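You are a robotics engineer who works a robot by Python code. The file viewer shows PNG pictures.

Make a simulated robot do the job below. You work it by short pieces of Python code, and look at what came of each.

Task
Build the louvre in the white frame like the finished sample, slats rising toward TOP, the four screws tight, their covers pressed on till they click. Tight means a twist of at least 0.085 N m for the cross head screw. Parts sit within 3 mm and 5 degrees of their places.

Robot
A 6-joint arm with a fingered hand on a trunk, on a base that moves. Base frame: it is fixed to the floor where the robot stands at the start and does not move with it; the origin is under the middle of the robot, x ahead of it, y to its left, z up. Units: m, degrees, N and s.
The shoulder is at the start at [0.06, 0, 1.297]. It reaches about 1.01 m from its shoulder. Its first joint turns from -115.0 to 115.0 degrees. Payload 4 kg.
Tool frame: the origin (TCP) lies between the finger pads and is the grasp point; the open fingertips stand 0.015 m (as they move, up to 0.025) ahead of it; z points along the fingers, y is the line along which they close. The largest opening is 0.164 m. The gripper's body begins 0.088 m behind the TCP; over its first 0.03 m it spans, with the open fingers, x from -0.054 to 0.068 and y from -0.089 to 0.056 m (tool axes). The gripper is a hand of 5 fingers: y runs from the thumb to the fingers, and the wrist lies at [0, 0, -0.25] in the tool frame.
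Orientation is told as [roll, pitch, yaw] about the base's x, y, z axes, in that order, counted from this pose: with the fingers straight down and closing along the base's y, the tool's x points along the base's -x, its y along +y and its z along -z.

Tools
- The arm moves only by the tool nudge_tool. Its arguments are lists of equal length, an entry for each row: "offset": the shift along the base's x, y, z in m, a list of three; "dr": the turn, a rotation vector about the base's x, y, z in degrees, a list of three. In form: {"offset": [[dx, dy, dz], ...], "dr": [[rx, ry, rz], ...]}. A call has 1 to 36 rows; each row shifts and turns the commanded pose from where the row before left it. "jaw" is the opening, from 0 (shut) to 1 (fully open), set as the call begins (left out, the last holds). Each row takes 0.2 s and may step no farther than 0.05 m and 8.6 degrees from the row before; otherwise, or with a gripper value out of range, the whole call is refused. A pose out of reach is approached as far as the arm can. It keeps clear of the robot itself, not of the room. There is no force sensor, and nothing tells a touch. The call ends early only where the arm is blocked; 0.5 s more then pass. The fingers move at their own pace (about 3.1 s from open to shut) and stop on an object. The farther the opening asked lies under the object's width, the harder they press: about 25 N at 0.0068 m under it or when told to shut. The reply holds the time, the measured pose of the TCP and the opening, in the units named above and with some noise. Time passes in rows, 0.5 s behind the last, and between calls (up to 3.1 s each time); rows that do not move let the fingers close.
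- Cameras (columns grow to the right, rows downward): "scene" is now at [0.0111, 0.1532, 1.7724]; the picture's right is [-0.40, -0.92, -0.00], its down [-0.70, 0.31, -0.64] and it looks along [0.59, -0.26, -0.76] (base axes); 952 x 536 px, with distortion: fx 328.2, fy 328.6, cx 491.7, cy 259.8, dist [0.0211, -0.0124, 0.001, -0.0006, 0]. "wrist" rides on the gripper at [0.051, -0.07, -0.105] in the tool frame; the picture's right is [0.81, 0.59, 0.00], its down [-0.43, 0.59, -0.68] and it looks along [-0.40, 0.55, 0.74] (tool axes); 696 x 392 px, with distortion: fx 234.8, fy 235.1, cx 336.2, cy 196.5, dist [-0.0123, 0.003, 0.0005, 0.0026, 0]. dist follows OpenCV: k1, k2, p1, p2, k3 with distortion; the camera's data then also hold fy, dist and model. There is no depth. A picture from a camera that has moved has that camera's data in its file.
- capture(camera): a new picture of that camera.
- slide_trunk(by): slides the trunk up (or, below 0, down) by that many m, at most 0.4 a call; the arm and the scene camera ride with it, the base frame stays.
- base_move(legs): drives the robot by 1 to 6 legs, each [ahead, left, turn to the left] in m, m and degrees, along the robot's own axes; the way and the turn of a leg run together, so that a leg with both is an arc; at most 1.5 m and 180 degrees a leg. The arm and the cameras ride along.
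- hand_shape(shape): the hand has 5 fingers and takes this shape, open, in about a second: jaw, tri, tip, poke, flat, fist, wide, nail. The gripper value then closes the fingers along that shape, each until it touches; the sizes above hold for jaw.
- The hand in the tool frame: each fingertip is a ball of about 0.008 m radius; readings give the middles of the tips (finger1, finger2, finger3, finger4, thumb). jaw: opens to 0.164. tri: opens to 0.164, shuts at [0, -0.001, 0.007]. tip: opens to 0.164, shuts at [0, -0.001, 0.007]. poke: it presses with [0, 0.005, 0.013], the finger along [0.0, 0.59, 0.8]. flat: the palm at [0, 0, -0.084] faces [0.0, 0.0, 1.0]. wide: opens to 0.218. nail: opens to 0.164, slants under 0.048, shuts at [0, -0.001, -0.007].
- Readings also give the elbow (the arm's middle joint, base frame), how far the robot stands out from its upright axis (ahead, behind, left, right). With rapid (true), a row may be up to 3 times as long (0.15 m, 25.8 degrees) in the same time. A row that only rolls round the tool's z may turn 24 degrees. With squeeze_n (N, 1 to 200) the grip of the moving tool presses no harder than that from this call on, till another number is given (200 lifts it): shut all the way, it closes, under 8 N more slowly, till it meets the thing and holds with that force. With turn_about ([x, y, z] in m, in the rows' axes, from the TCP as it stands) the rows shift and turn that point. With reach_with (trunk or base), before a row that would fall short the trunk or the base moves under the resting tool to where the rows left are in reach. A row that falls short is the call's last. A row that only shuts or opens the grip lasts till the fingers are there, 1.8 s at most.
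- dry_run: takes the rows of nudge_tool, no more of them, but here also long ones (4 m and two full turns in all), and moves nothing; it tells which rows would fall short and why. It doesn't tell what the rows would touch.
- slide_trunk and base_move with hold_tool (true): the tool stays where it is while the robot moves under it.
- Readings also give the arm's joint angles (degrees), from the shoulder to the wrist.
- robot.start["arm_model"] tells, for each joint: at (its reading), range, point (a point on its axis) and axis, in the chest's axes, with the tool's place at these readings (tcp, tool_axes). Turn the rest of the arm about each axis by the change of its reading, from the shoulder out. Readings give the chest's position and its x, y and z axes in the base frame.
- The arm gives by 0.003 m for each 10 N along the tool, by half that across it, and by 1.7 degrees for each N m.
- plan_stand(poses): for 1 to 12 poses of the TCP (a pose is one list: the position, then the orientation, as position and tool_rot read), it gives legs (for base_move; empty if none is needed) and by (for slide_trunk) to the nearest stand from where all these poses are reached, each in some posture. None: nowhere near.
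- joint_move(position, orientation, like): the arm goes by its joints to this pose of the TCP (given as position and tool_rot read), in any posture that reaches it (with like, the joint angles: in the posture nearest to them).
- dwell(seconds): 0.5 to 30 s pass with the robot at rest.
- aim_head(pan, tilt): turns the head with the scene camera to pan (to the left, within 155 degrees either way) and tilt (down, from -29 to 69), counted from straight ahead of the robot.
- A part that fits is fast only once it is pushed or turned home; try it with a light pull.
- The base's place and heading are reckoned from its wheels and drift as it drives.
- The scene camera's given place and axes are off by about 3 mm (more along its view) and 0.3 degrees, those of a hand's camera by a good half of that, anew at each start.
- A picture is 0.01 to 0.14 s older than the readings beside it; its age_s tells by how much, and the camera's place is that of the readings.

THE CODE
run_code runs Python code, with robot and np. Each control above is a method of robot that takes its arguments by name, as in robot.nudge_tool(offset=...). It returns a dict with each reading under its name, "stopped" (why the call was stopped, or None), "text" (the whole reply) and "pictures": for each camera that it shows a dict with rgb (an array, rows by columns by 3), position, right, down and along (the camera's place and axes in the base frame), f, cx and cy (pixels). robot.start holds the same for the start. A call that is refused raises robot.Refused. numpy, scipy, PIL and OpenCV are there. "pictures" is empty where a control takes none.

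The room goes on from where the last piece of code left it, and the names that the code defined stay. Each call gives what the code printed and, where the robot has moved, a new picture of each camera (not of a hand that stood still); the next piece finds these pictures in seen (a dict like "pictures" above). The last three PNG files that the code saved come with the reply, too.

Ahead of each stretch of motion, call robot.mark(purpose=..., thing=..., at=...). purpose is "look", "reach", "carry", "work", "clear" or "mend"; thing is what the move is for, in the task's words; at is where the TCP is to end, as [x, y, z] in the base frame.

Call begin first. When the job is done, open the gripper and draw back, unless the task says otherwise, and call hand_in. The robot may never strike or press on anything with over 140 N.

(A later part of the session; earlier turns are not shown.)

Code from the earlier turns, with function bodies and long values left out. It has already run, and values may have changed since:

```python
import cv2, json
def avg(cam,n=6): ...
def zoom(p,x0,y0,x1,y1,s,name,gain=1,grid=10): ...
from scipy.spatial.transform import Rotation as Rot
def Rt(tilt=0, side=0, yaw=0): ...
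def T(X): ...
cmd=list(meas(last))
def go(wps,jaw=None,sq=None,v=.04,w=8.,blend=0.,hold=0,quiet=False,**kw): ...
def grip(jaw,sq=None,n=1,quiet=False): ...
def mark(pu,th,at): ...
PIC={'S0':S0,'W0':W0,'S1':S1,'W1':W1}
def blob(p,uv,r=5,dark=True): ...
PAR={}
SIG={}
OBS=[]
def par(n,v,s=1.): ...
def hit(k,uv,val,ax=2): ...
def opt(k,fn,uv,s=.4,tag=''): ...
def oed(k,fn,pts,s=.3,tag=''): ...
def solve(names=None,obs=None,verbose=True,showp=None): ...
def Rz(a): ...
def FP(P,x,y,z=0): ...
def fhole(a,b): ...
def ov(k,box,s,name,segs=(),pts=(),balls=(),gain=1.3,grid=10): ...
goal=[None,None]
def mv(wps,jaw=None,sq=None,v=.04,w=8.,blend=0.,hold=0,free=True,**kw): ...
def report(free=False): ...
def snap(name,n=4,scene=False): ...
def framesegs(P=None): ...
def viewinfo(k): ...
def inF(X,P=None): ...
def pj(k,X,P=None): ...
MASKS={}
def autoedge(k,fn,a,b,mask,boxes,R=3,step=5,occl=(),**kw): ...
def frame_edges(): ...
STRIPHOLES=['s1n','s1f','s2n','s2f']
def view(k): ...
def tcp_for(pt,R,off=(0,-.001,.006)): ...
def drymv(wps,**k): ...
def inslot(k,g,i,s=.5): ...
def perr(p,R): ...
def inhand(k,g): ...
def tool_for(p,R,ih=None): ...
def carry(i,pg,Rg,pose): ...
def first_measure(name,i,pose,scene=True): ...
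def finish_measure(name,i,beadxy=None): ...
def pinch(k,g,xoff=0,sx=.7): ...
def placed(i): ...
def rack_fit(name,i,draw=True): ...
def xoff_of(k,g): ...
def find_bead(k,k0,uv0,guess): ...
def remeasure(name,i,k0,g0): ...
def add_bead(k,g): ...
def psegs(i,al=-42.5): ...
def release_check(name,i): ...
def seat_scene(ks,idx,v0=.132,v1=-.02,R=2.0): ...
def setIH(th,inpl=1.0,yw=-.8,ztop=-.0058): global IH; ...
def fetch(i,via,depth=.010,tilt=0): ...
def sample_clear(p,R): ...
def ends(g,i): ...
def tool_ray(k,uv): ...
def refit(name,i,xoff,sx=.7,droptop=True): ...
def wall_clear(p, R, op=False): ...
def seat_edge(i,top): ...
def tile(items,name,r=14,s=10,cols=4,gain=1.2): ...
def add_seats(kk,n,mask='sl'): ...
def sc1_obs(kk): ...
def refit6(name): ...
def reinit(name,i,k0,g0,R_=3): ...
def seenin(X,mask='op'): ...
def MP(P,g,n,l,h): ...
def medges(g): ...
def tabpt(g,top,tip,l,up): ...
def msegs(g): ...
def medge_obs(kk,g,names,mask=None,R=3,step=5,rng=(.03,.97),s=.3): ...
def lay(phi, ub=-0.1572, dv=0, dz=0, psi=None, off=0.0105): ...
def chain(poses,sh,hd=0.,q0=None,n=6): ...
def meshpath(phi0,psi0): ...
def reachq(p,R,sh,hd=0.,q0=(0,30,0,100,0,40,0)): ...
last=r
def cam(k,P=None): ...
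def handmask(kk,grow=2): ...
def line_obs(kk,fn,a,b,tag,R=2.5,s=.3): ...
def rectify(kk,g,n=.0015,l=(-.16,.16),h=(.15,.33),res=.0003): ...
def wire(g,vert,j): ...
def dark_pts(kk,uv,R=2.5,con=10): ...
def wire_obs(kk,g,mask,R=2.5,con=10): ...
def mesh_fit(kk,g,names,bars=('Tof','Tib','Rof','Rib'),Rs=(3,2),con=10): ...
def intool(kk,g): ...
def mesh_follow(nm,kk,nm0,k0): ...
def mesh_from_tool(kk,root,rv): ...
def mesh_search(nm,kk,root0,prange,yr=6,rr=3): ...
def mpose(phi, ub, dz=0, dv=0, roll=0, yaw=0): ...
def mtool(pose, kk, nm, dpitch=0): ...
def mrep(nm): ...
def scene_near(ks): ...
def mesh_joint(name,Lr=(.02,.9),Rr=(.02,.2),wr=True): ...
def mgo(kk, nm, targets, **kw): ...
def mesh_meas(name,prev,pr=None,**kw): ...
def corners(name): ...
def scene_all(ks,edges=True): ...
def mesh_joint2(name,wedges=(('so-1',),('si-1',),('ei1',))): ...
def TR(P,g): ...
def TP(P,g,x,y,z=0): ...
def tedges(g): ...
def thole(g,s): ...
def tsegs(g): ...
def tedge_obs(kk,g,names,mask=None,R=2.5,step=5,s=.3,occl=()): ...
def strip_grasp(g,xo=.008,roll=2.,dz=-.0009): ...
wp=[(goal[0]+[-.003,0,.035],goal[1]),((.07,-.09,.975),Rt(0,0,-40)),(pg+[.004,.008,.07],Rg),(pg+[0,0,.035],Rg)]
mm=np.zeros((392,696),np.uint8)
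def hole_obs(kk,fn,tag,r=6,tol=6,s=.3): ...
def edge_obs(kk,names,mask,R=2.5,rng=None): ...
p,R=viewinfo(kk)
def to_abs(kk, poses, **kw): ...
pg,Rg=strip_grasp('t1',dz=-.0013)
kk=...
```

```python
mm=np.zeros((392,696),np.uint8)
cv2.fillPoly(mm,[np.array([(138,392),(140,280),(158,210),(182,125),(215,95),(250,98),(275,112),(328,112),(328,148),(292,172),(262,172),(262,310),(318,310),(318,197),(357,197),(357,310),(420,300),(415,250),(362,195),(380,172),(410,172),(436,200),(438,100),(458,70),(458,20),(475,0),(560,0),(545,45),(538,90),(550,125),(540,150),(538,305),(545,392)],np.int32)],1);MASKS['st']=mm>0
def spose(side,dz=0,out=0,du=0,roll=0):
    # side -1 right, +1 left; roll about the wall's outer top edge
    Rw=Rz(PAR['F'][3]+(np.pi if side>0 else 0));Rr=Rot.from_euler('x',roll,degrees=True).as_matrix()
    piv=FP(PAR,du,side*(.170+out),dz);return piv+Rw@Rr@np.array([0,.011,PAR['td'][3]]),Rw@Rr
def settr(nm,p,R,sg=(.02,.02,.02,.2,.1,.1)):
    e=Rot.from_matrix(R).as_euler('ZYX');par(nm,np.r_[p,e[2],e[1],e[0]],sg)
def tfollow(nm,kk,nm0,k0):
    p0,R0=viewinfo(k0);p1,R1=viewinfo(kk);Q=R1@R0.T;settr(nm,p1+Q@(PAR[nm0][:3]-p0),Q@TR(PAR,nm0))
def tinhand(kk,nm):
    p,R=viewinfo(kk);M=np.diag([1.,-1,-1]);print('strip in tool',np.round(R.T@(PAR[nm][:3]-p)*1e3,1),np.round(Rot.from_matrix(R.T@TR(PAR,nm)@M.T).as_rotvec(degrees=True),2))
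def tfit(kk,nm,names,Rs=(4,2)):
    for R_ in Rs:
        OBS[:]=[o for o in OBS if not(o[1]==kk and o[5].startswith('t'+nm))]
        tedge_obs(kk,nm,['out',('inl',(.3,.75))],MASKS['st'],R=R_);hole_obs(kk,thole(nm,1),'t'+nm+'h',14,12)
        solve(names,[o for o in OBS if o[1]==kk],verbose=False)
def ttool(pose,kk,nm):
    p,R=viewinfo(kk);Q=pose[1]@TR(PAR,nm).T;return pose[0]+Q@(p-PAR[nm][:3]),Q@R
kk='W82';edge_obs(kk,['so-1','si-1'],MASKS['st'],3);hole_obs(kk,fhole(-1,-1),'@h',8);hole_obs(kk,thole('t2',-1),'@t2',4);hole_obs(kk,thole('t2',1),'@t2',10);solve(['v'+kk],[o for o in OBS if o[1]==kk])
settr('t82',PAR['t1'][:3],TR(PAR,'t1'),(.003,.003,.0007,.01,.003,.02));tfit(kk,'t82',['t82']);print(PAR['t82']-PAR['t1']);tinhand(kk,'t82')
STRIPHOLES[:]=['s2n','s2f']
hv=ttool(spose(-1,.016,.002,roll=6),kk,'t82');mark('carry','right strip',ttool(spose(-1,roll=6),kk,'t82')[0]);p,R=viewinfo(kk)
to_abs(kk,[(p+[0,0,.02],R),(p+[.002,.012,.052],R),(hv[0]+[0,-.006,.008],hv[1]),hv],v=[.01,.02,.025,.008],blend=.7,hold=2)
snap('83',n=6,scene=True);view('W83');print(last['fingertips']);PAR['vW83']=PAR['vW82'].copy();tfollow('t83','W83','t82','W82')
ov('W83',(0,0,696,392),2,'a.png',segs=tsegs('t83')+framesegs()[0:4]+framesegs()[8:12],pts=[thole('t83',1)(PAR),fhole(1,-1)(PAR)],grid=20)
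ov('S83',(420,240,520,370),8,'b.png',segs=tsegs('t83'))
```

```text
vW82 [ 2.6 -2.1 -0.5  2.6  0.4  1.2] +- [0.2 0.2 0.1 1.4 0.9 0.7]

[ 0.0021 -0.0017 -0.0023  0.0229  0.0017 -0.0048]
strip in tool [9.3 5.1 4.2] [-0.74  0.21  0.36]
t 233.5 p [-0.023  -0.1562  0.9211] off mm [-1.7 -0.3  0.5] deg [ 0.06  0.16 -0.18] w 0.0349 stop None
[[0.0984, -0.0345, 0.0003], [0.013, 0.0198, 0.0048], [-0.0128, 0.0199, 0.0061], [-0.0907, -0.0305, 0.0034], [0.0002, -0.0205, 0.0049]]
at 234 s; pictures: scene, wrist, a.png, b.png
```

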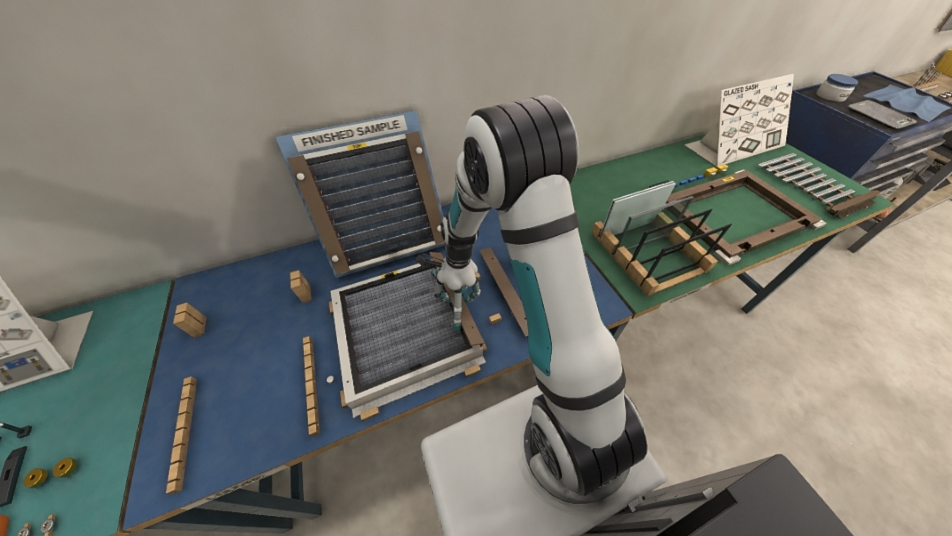

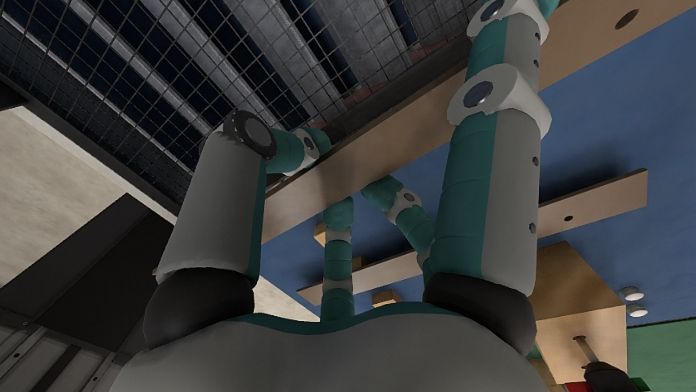

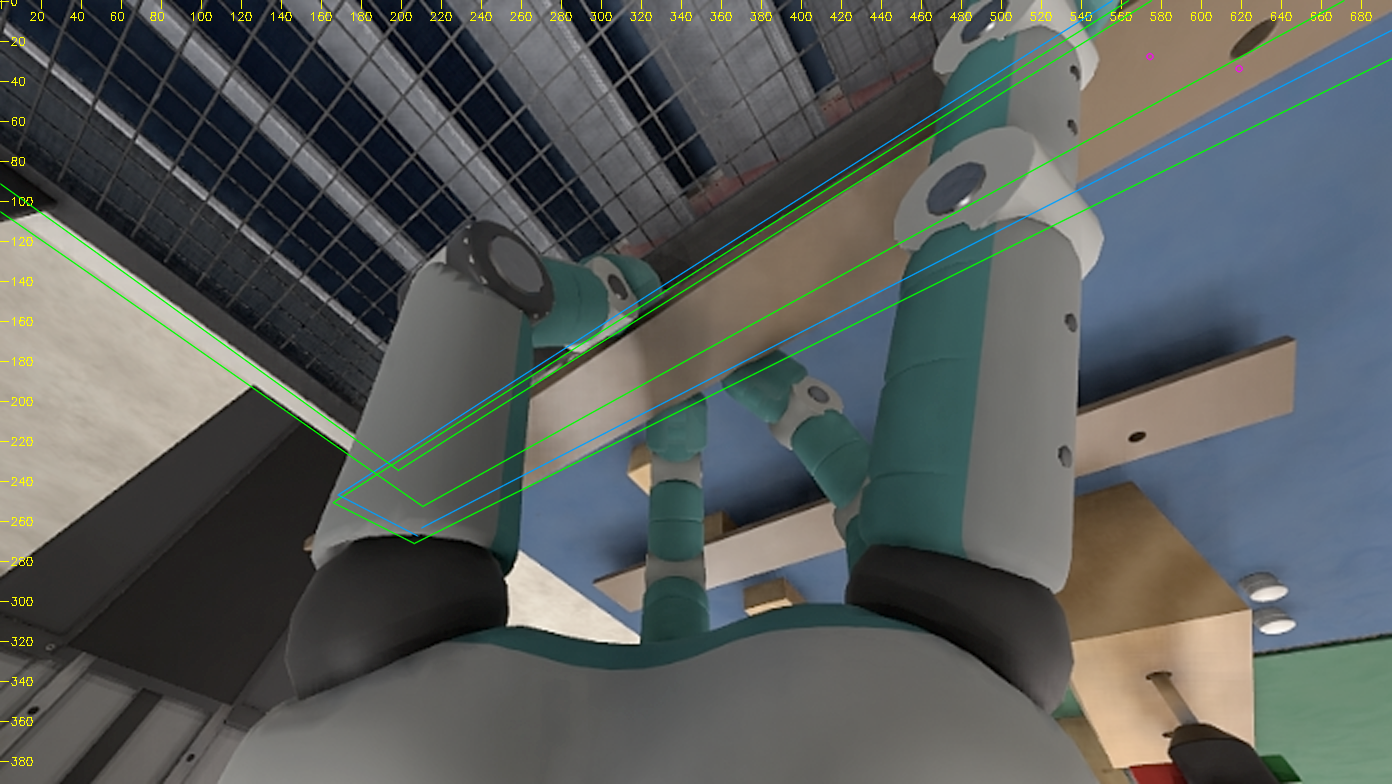

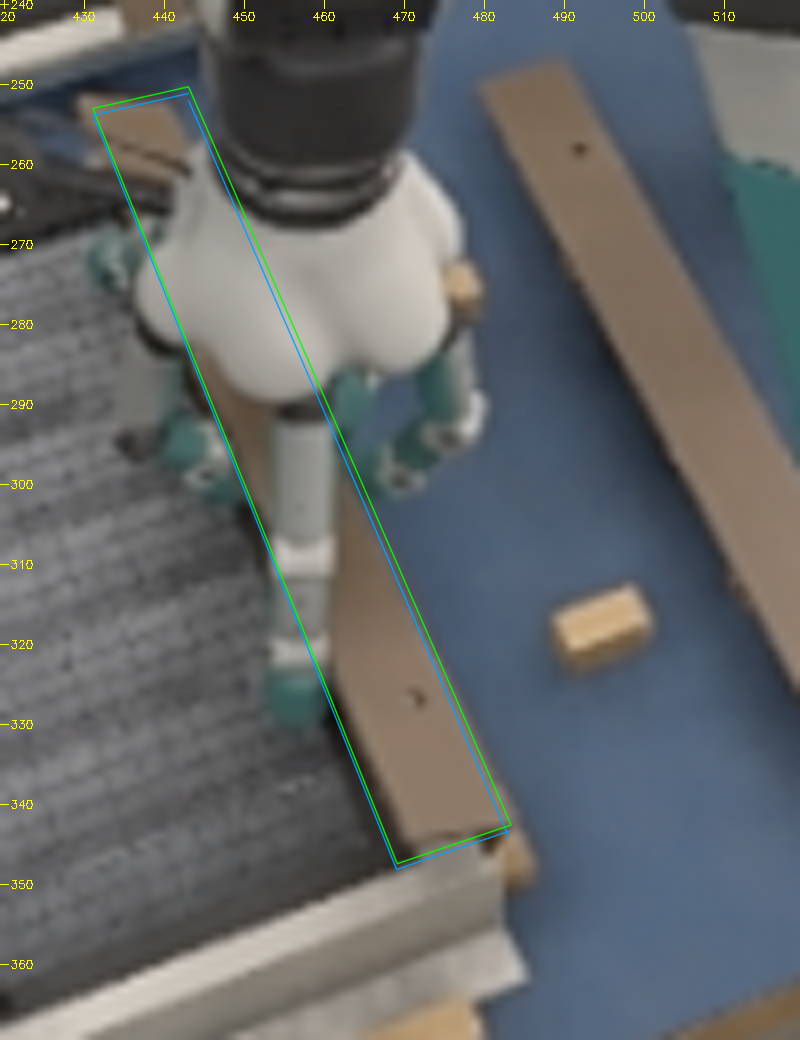

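```python
kk='W83';nm='t83';E=tedges(nm)
OBS[:]=[o for o in OBS if o[1] not in(kk,'S83')]
edge_obs(kk,['eo-1'],MASKS['st'],4);hole_obs(kk,thole('t2',1),'@t2',6);tedge_obs(kk,'t2',['out','f'],MASKS['st'],R=3);
solve(['v'+kk],[o for o in OBS if o[1]==kk])
opt(kk,thole(nm,1),blob(PIC[kk],(626,20),13),.5,'th')
print(line_obs(kk,E['out'],(545,87),(690,10),'to',R=3),line_obs(kk,E['out'],(266,241),(455,138),'to',R=3),line_obs(kk,E['in'],(268,197),(460,76),'ti',R=3))
scene_all('S83');print([(o[5]) for o in OBS if o[1]=='S83'])
opt('S83',thole(nm,-1),blob(PIC['S83'],(471.7,326.7),2),.25,'th');opt('S83',lambda P:TP(P,nm,.1695,.024),(429.2,251.2),.5,'tc');opt('S83',lambda P:TP(P,nm,-.1695,-.0144),(482.8,342.4),.5,'tc');opt('S83',lambda P:TP(P,nm,-.1695,.024),(471,345),.6,'tc')
SIG[nm]=(SIG[nm][0],np.array([.02,.02,.02,.6,.1,.1]))
solve([nm,'v'+kk,'vS83'],[o for o in OBS if o[1] in(kk,'S83')]);tinhand(kk,nm);print(np.degrees(PAR[nm][3:]),np.round(inF(PAR[nm][:3])*1e3,1))
p,R=viewinfo(kk)
for j,t in enumerate(PIC[kk]['reading']['fingertips']): print(j,np.round(TR(PAR,nm).T@(p+R@np.array(t)-PAR[nm][:3])*1e3,1))
ov('W83',(240,0,696,260),3,'a.png',segs=tsegs('t83'),pts=[thole('t83',1)(PAR)],grid=20,gain=1.8)
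ov('S83',(455,315,495,355),20,'b.png',segs=tsegs('t83'),grid=5)
```

```text
vW83 [ 2.7 -0.5 -0.1 -0.1  1.8  0.5] +- [0.7 0.5 0.4 1.6 1.7 1.2]

34 44 27
['hole', 'hole', 'fr', 'fr', 'fr']
t83 [ -13.3 -157.4  925.6  482.6   27.2   16.4] +- [ 1.4  0.8  2.2 16.2  4.7  2.4]
vW83 [ 2.9 -0.5 -0.2 -0.1  1.2  0.7] +- [0.6 0.5 0.4 1.6 1.6 1.2]
vS83 [-0.5 -0.4  1.4  0.4 -0.2  1.1] +- [0.8 0.8 0.7 0.8 0.8 1. ]
S83 fr 0.1/0.7 | S83 tc [ 1.1 -0.1]
strip in tool [ 6.9 -0.7 -4.8] [20.88 -1.53 -0.53]
[27.65    1.5593  0.9414] [  -1.4 -158.4   30.6]
0 [ 92.1  29.3 -14.3]
1 [  6.1 -22.6  -1.5]
2 [-19.7 -23.1  -3.4]
3 [-96.9  25.3 -21. ]
4 [ -6.2  15.  -16.3]
at 234 s; pictures: a.png, b.png
```

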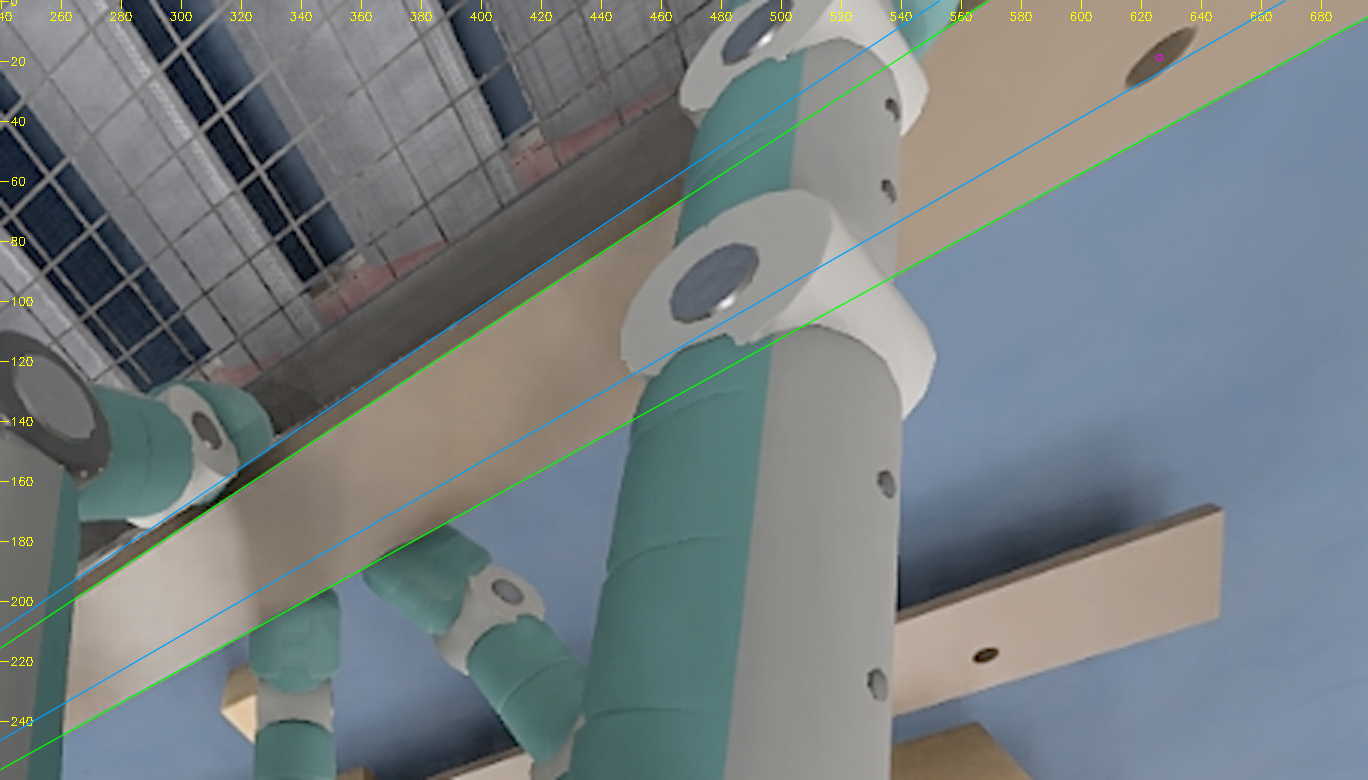

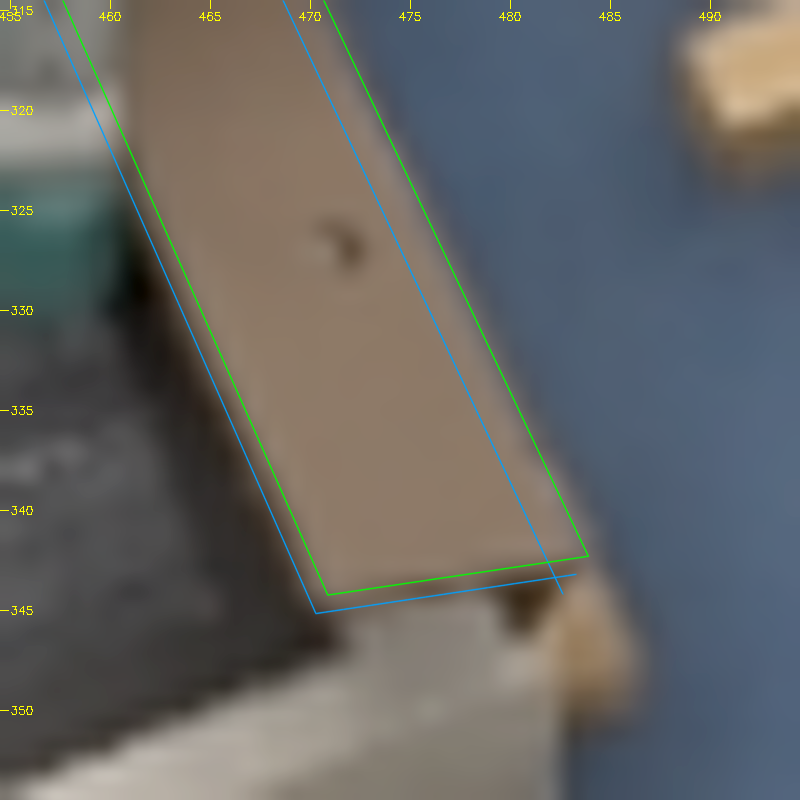

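```python
kk='W81';OBS[:]=[o for o in OBS if o[1]!=kk]
edge_obs(kk,['so-1','si-1'],MASKS['t33'],3);hole_obs(kk,fhole(-1,-1),'@h',8);hole_obs(kk,thole('t2',-1),'@t2',4);hole_obs(kk,thole('t2',1),'@t2',10);hole_obs(kk,thole('t1',1),'@t1',14,10);tedge_obs(kk,'t1',['out'],MASKS['t33'],R=3)
solve(['v'+kk],[o for o in OBS if o[1]==kk])
for kk in('W81','W82'):
    p,R=viewinfo(kk);print(kk,p,'vs cmd',np.round((p-PIC[kk]['cmd'][0])*1e3,1),[np.round(TR(PAR,'t1').T@(p+R@np.array(t)-PAR['t1'][:3])*1e3,1) for t in np.array(PIC[kk]['reading']['fingertips'])[[1,2,4]]])
for kk,f in(('W81','a.png'),('W82','b.png')):
    p,R=viewinfo(kk);ov(kk,(260,90,440,240),7,f,segs=tsegs('t1'),balls=[(p+R@np.array(t),.008) for t in np.array(PIC[kk]['reading']['fingertips'])[[1,2,4]]],gain=1.7)
```

```text
vW81 [ 2.6 -2.3 -0.5  2.3  0.3  0.5] +- [0.2 0.2 0.1 1.3 0.9 0.6]
W81 @so-1 -0.6/0.1
W81 [-0.0243 -0.2446  0.8737] vs cmd [ 1.6 -1.  -1.2] [array([ 13.4, -25.6,  -5.6]), array([-27.9, -24.5,  -4.9]), array([-6.7, 38.5, -2.1])]
W82 [-0.0244 -0.2445  0.8737] vs cmd [ 1.5 -0.9 -1.2] [array([  9.6, -20.1,  -3.6]), array([-22.9, -19.1,  -4.6]), array([-7.7, 30.8, -1.9])]
at 234 s; pictures: a.png, b.png
```

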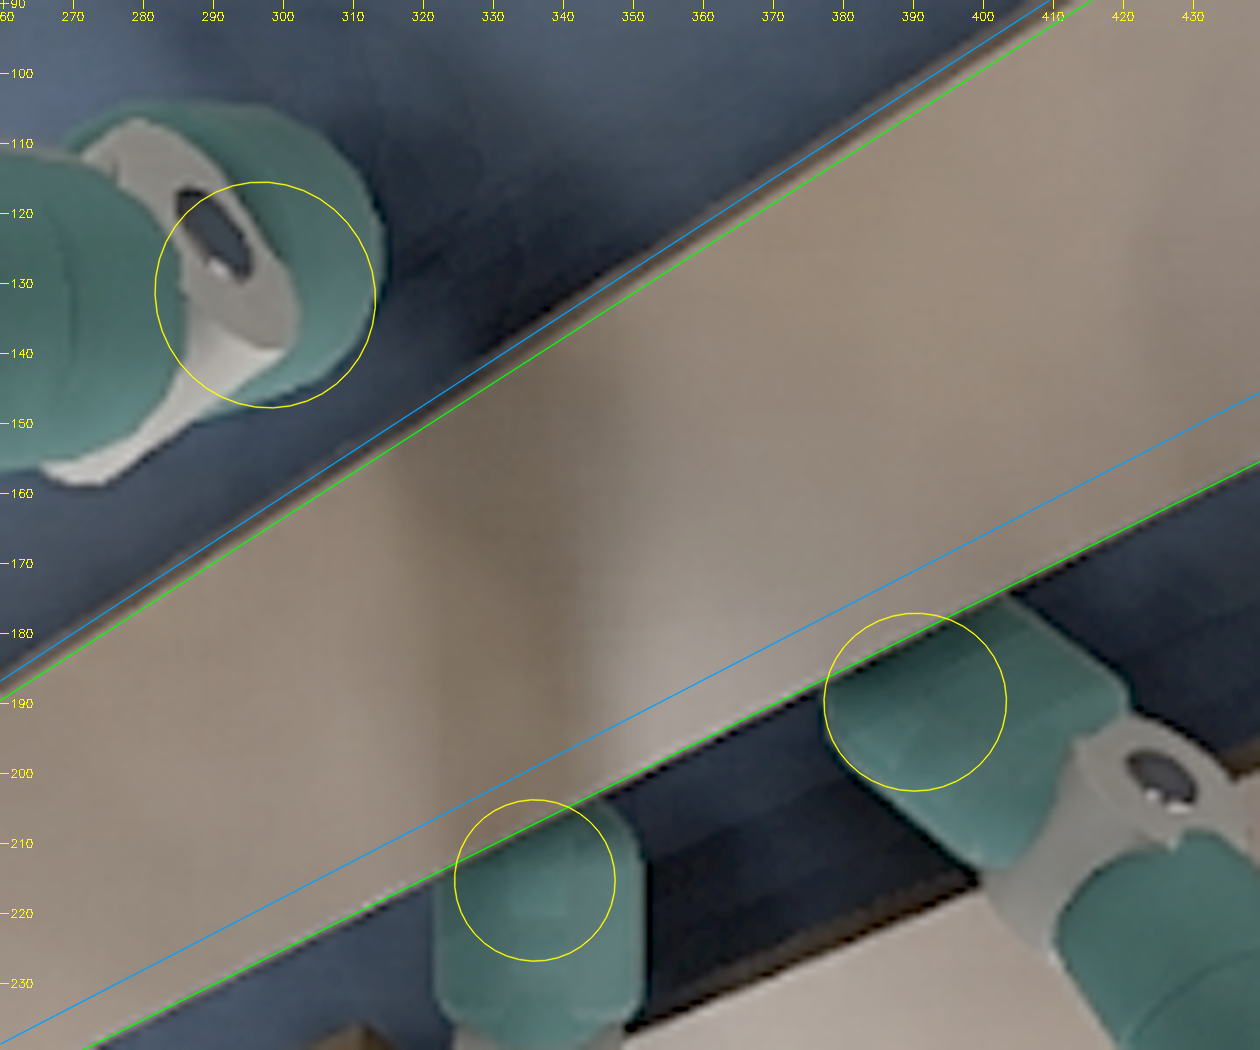

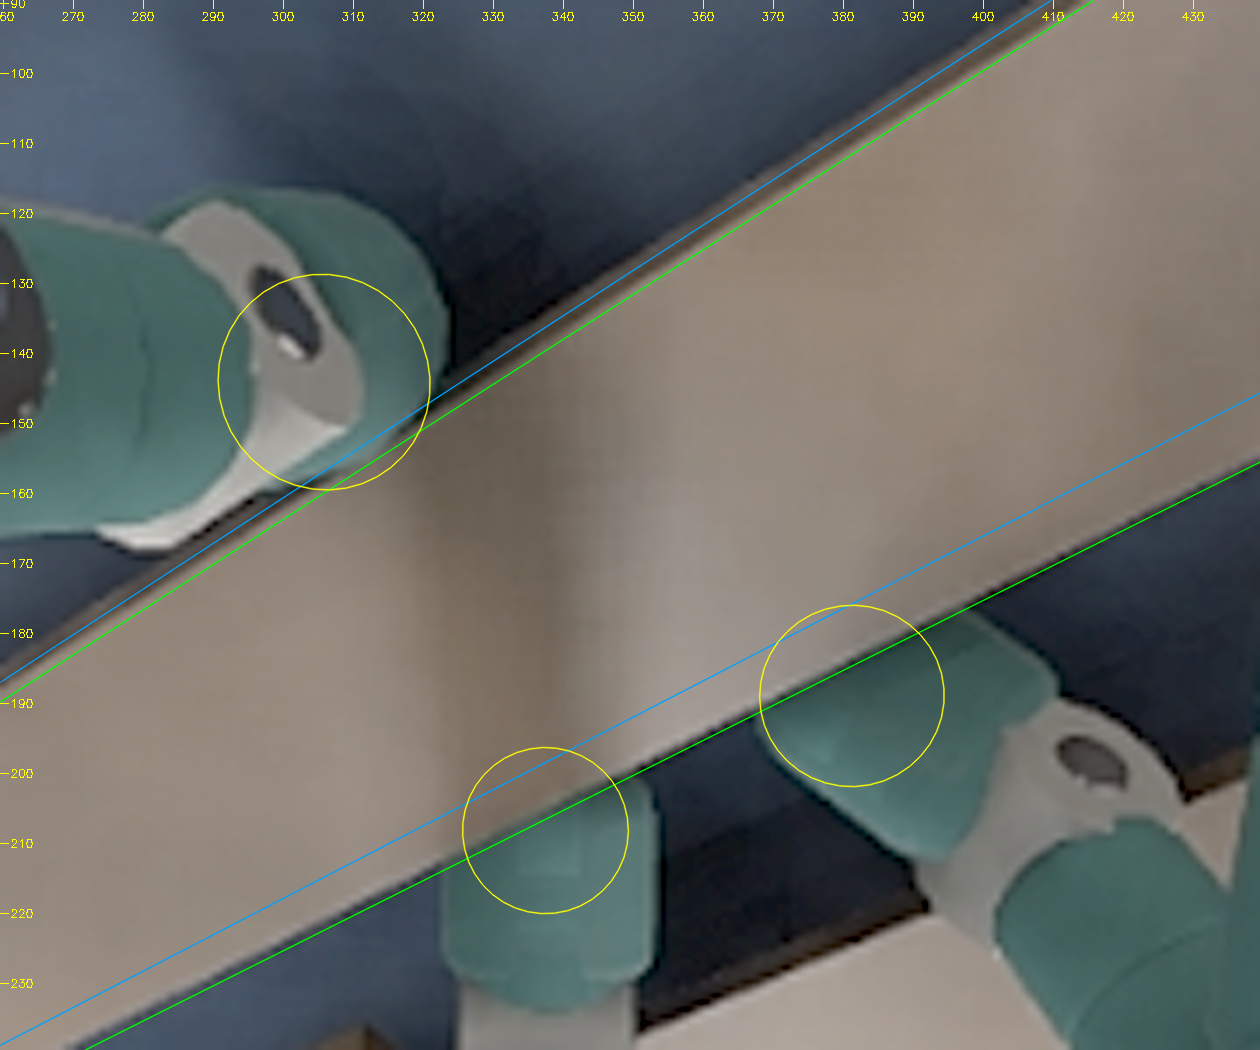

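```python
print(last['clock'], last['gripper_width'])
PIC['S83b']=avg('scene',12)
zoom(PIC['S83b'],465,300,510,355,20,'a.png',gain=1.4,grid=5)
zoom(PIC['W83'],300,205,420,315,9,'b.png',gain=1.6,grid=10)
zoom(PIC['W80'],245,140,345,240,10,'c.png',gain=1.8,grid=10)
```

```text
233.5 0.0349
at 234 s; pictures: a.png, b.png, c.png
```

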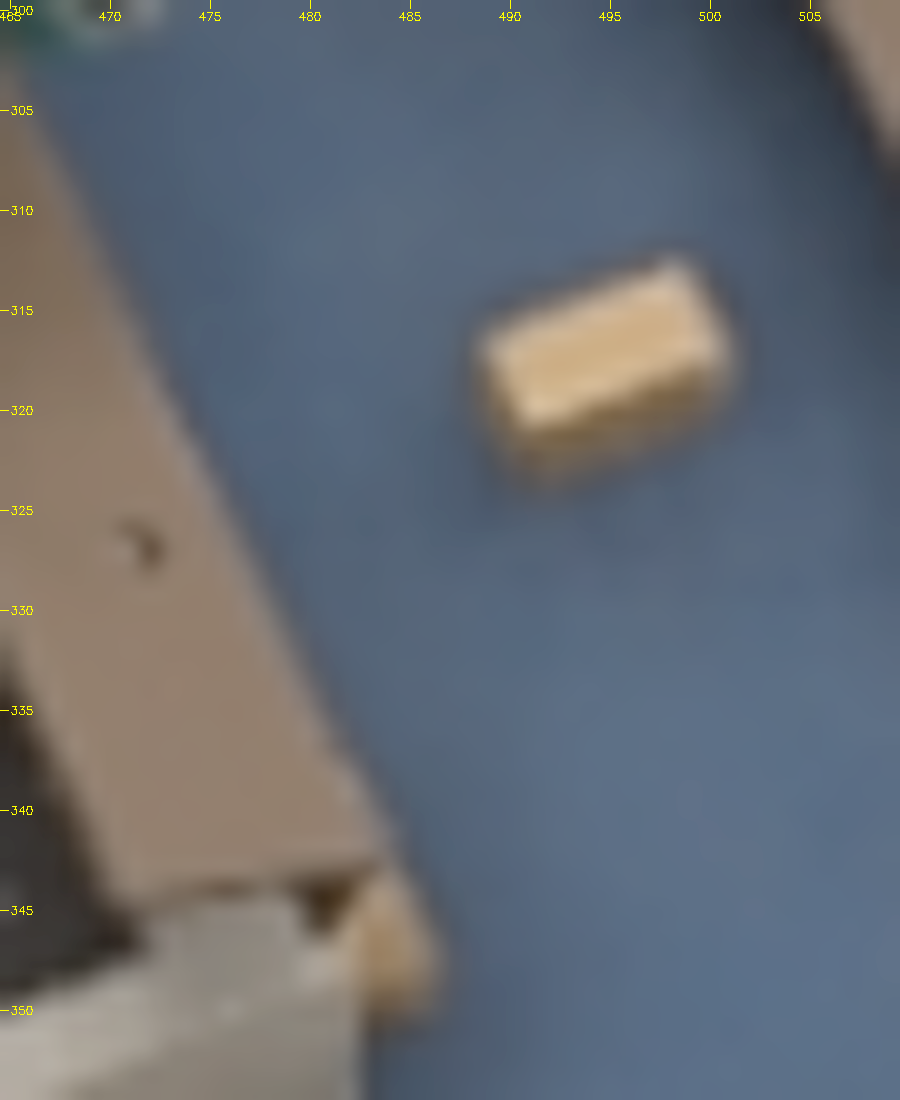

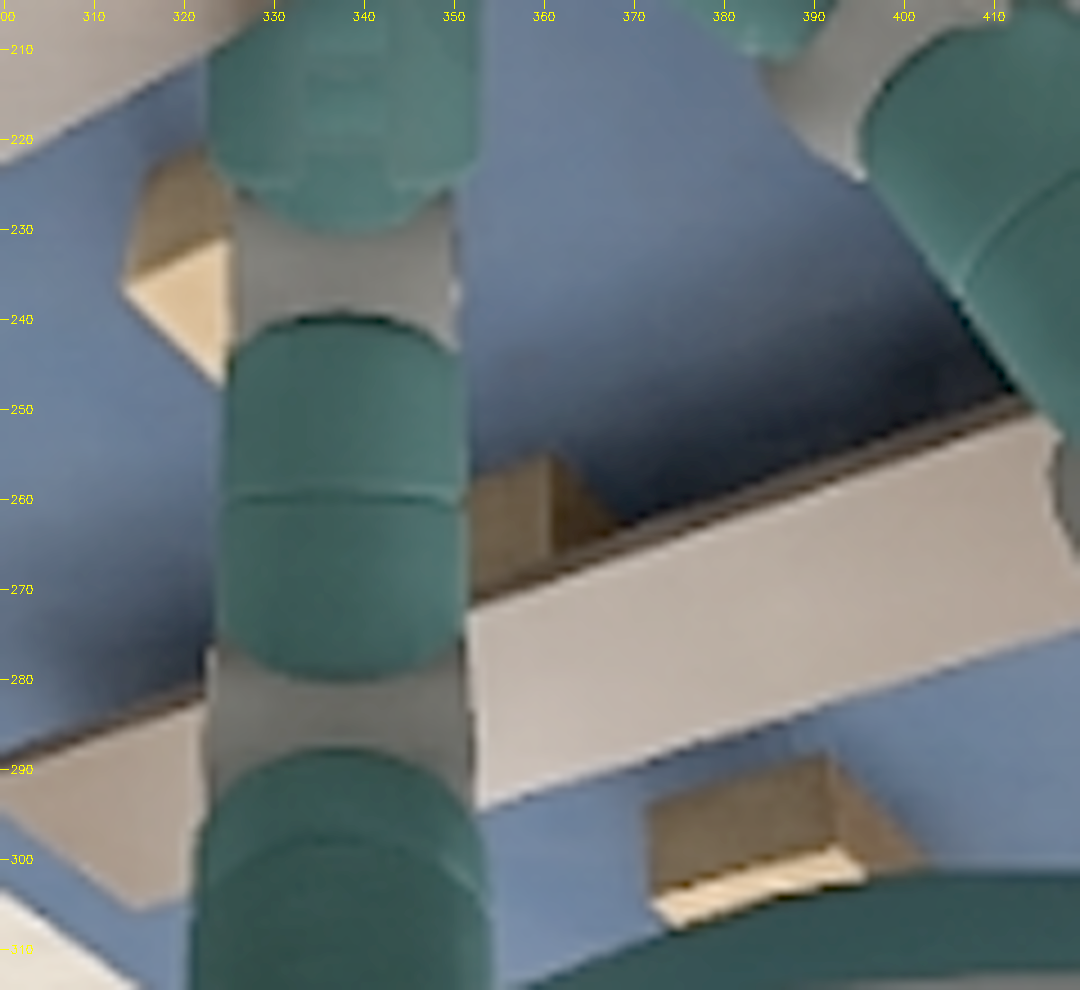

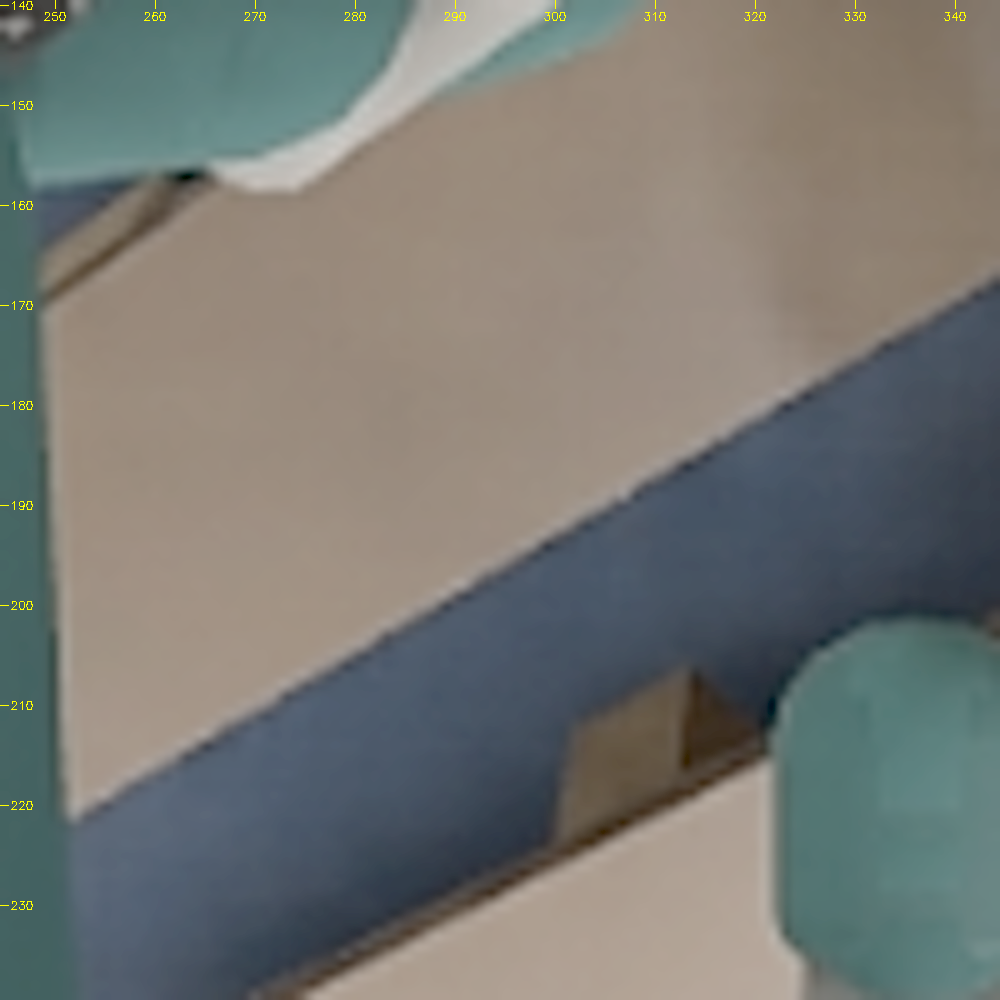

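```python
PAR['vS83b']=PAR['vS83'].copy();SIG['vS83b']=SIG['vS83']
R1=TR(PAR,'t1')
for uv in[(488.3,316.3),(498.5,312.3),(501.3,317.2),(490.6,321.2)]: print(np.round(R1.T@(hit('S83',uv,.8684,2)-PAR['t1'][:3])*1e3,1))
print('wrist',np.round(R1.T@(hit('W83',(313,236.8),.8684,2)-PAR['t1'][:3])*1e3,1),np.round(R1.T@(hit('W83',(315.5,224.5),.8486,2)-PAR['t1'][:3])*1e3,1))
for d_ in(0,.004,.008,.012,.016,.02): print(d_,pj('S83',TP(PAR,'t83',-.1695,-.0144,-d_))[0].round(1),pj('S83',TP(PAR,'t83',-.1695,-.011,-d_))[0].round(1))
ov('S68',(495,325,545,350),24,'a.png',segs=tsegs('t1')+tsegs('t2'),grid=5,gain=1.5)
zoom(PIC['S68'],495,325,545,350,24,'b.png',grid=5,gain=1.8)
for d_ in(0,.004,.008,.012,.016,.02): print(d_,pj('S68',TP(PAR,'t1',-.1695,-.0144,-d_))[0].round(1),pj('S68',TP(PAR,'t2',-.1695,-.0144,-d_))[0].round(1))
zoom(PIC['W72'],0,20,130,130,9,'c.png',gain=1.3)
```

```text
[-72.4  23.1  -3.2]
[-71.8  -8.9  -3.2]
[-89.5  -9.7  -3.2]
[-89.4  23.2  -3.2]
wrist [-87.   21.5  -3.2] [-88.3  20.3 -23. ]
0 [483.9 342.3] [482.8 342.5]
0.004 [483.3 343.3] [482.2 343.4]
0.008 [482.7 344.2] [481.5 344.4]
0.012 [482.  345.2] [480.9 345.3]
0.016 [481.4 346.1] [480.3 346.3]
0.02 [480.8 347. ] [479.7 347.2]
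0 [515.3 339.4] [538.4 330.3]
0.004 [515.2 340.1] [538.3 331. ]
0.008 [515.1 340.8] [538.1 331.7]
0.012 [515.1 341.5] [538.  332.4]
0.016 [515.  342.1] [537.8 333. ]
0.02 [514.9 342.8] [537.6 333.7]
at 234 s; pictures: a.png, b.png, c.png
```

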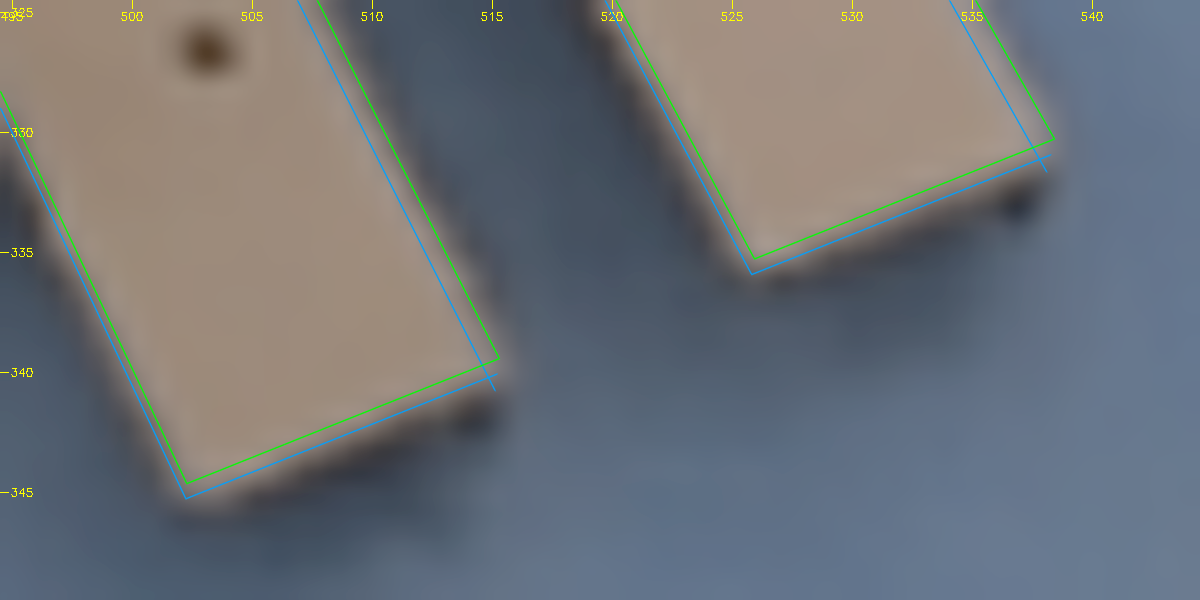

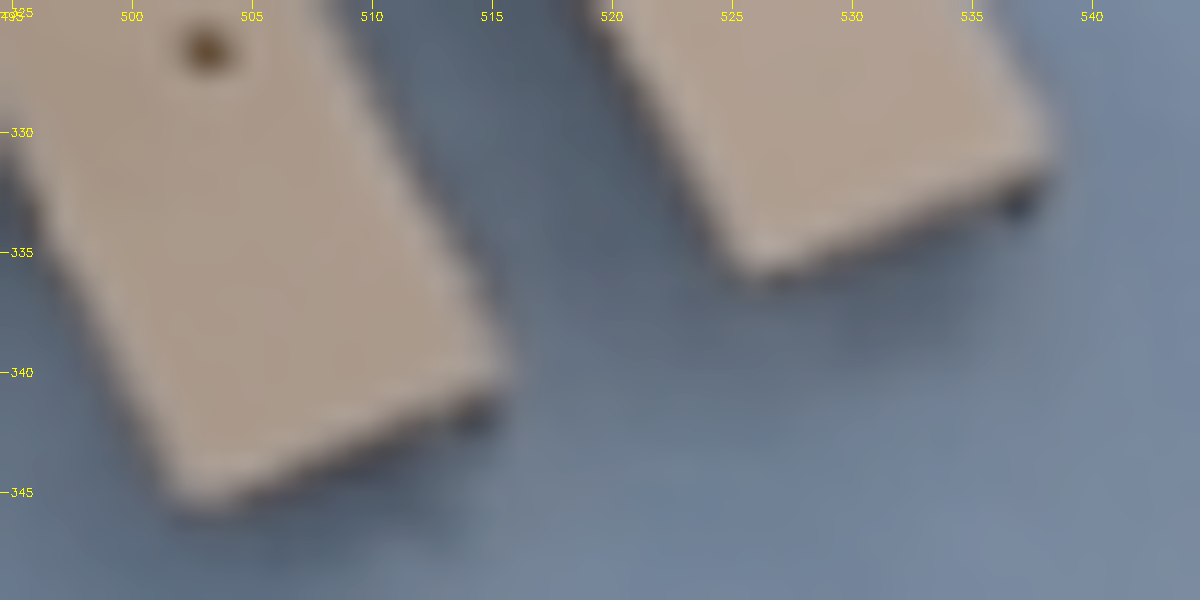

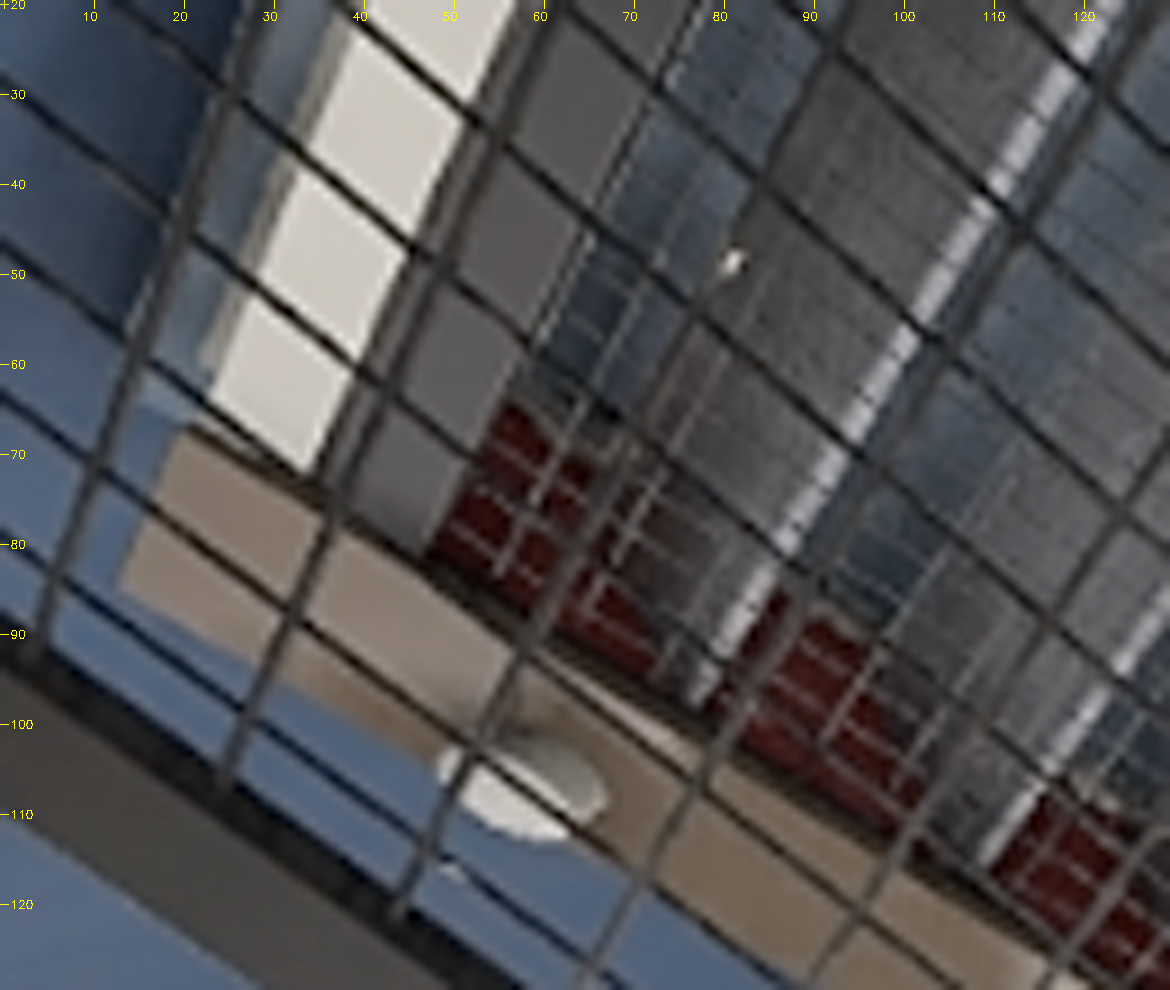

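```python
import inspect
from PIL import Image
snap('84',4,scene=True)
Image.fromarray(np.clip(PIC['W84']['rgb'],0,255).astype(np.uint8)).resize((1392,784),Image.LANCZOS).save('w.png')
Image.fromarray(np.clip(PIC['S84']['rgb'],0,255).astype(np.uint8)).resize((1904,1072),Image.LANCZOS).save('s.png')
print(PIC['W84'].keys())
```

```text
dict_keys(['position', 'right', 'down', 'along', 'f', 'cx', 'cy', 'fy', 'dist', 'model', 'age_s', 'rgb', 'reading', 'cmd'])
at 234 s; pictures: w.png, s.png
```

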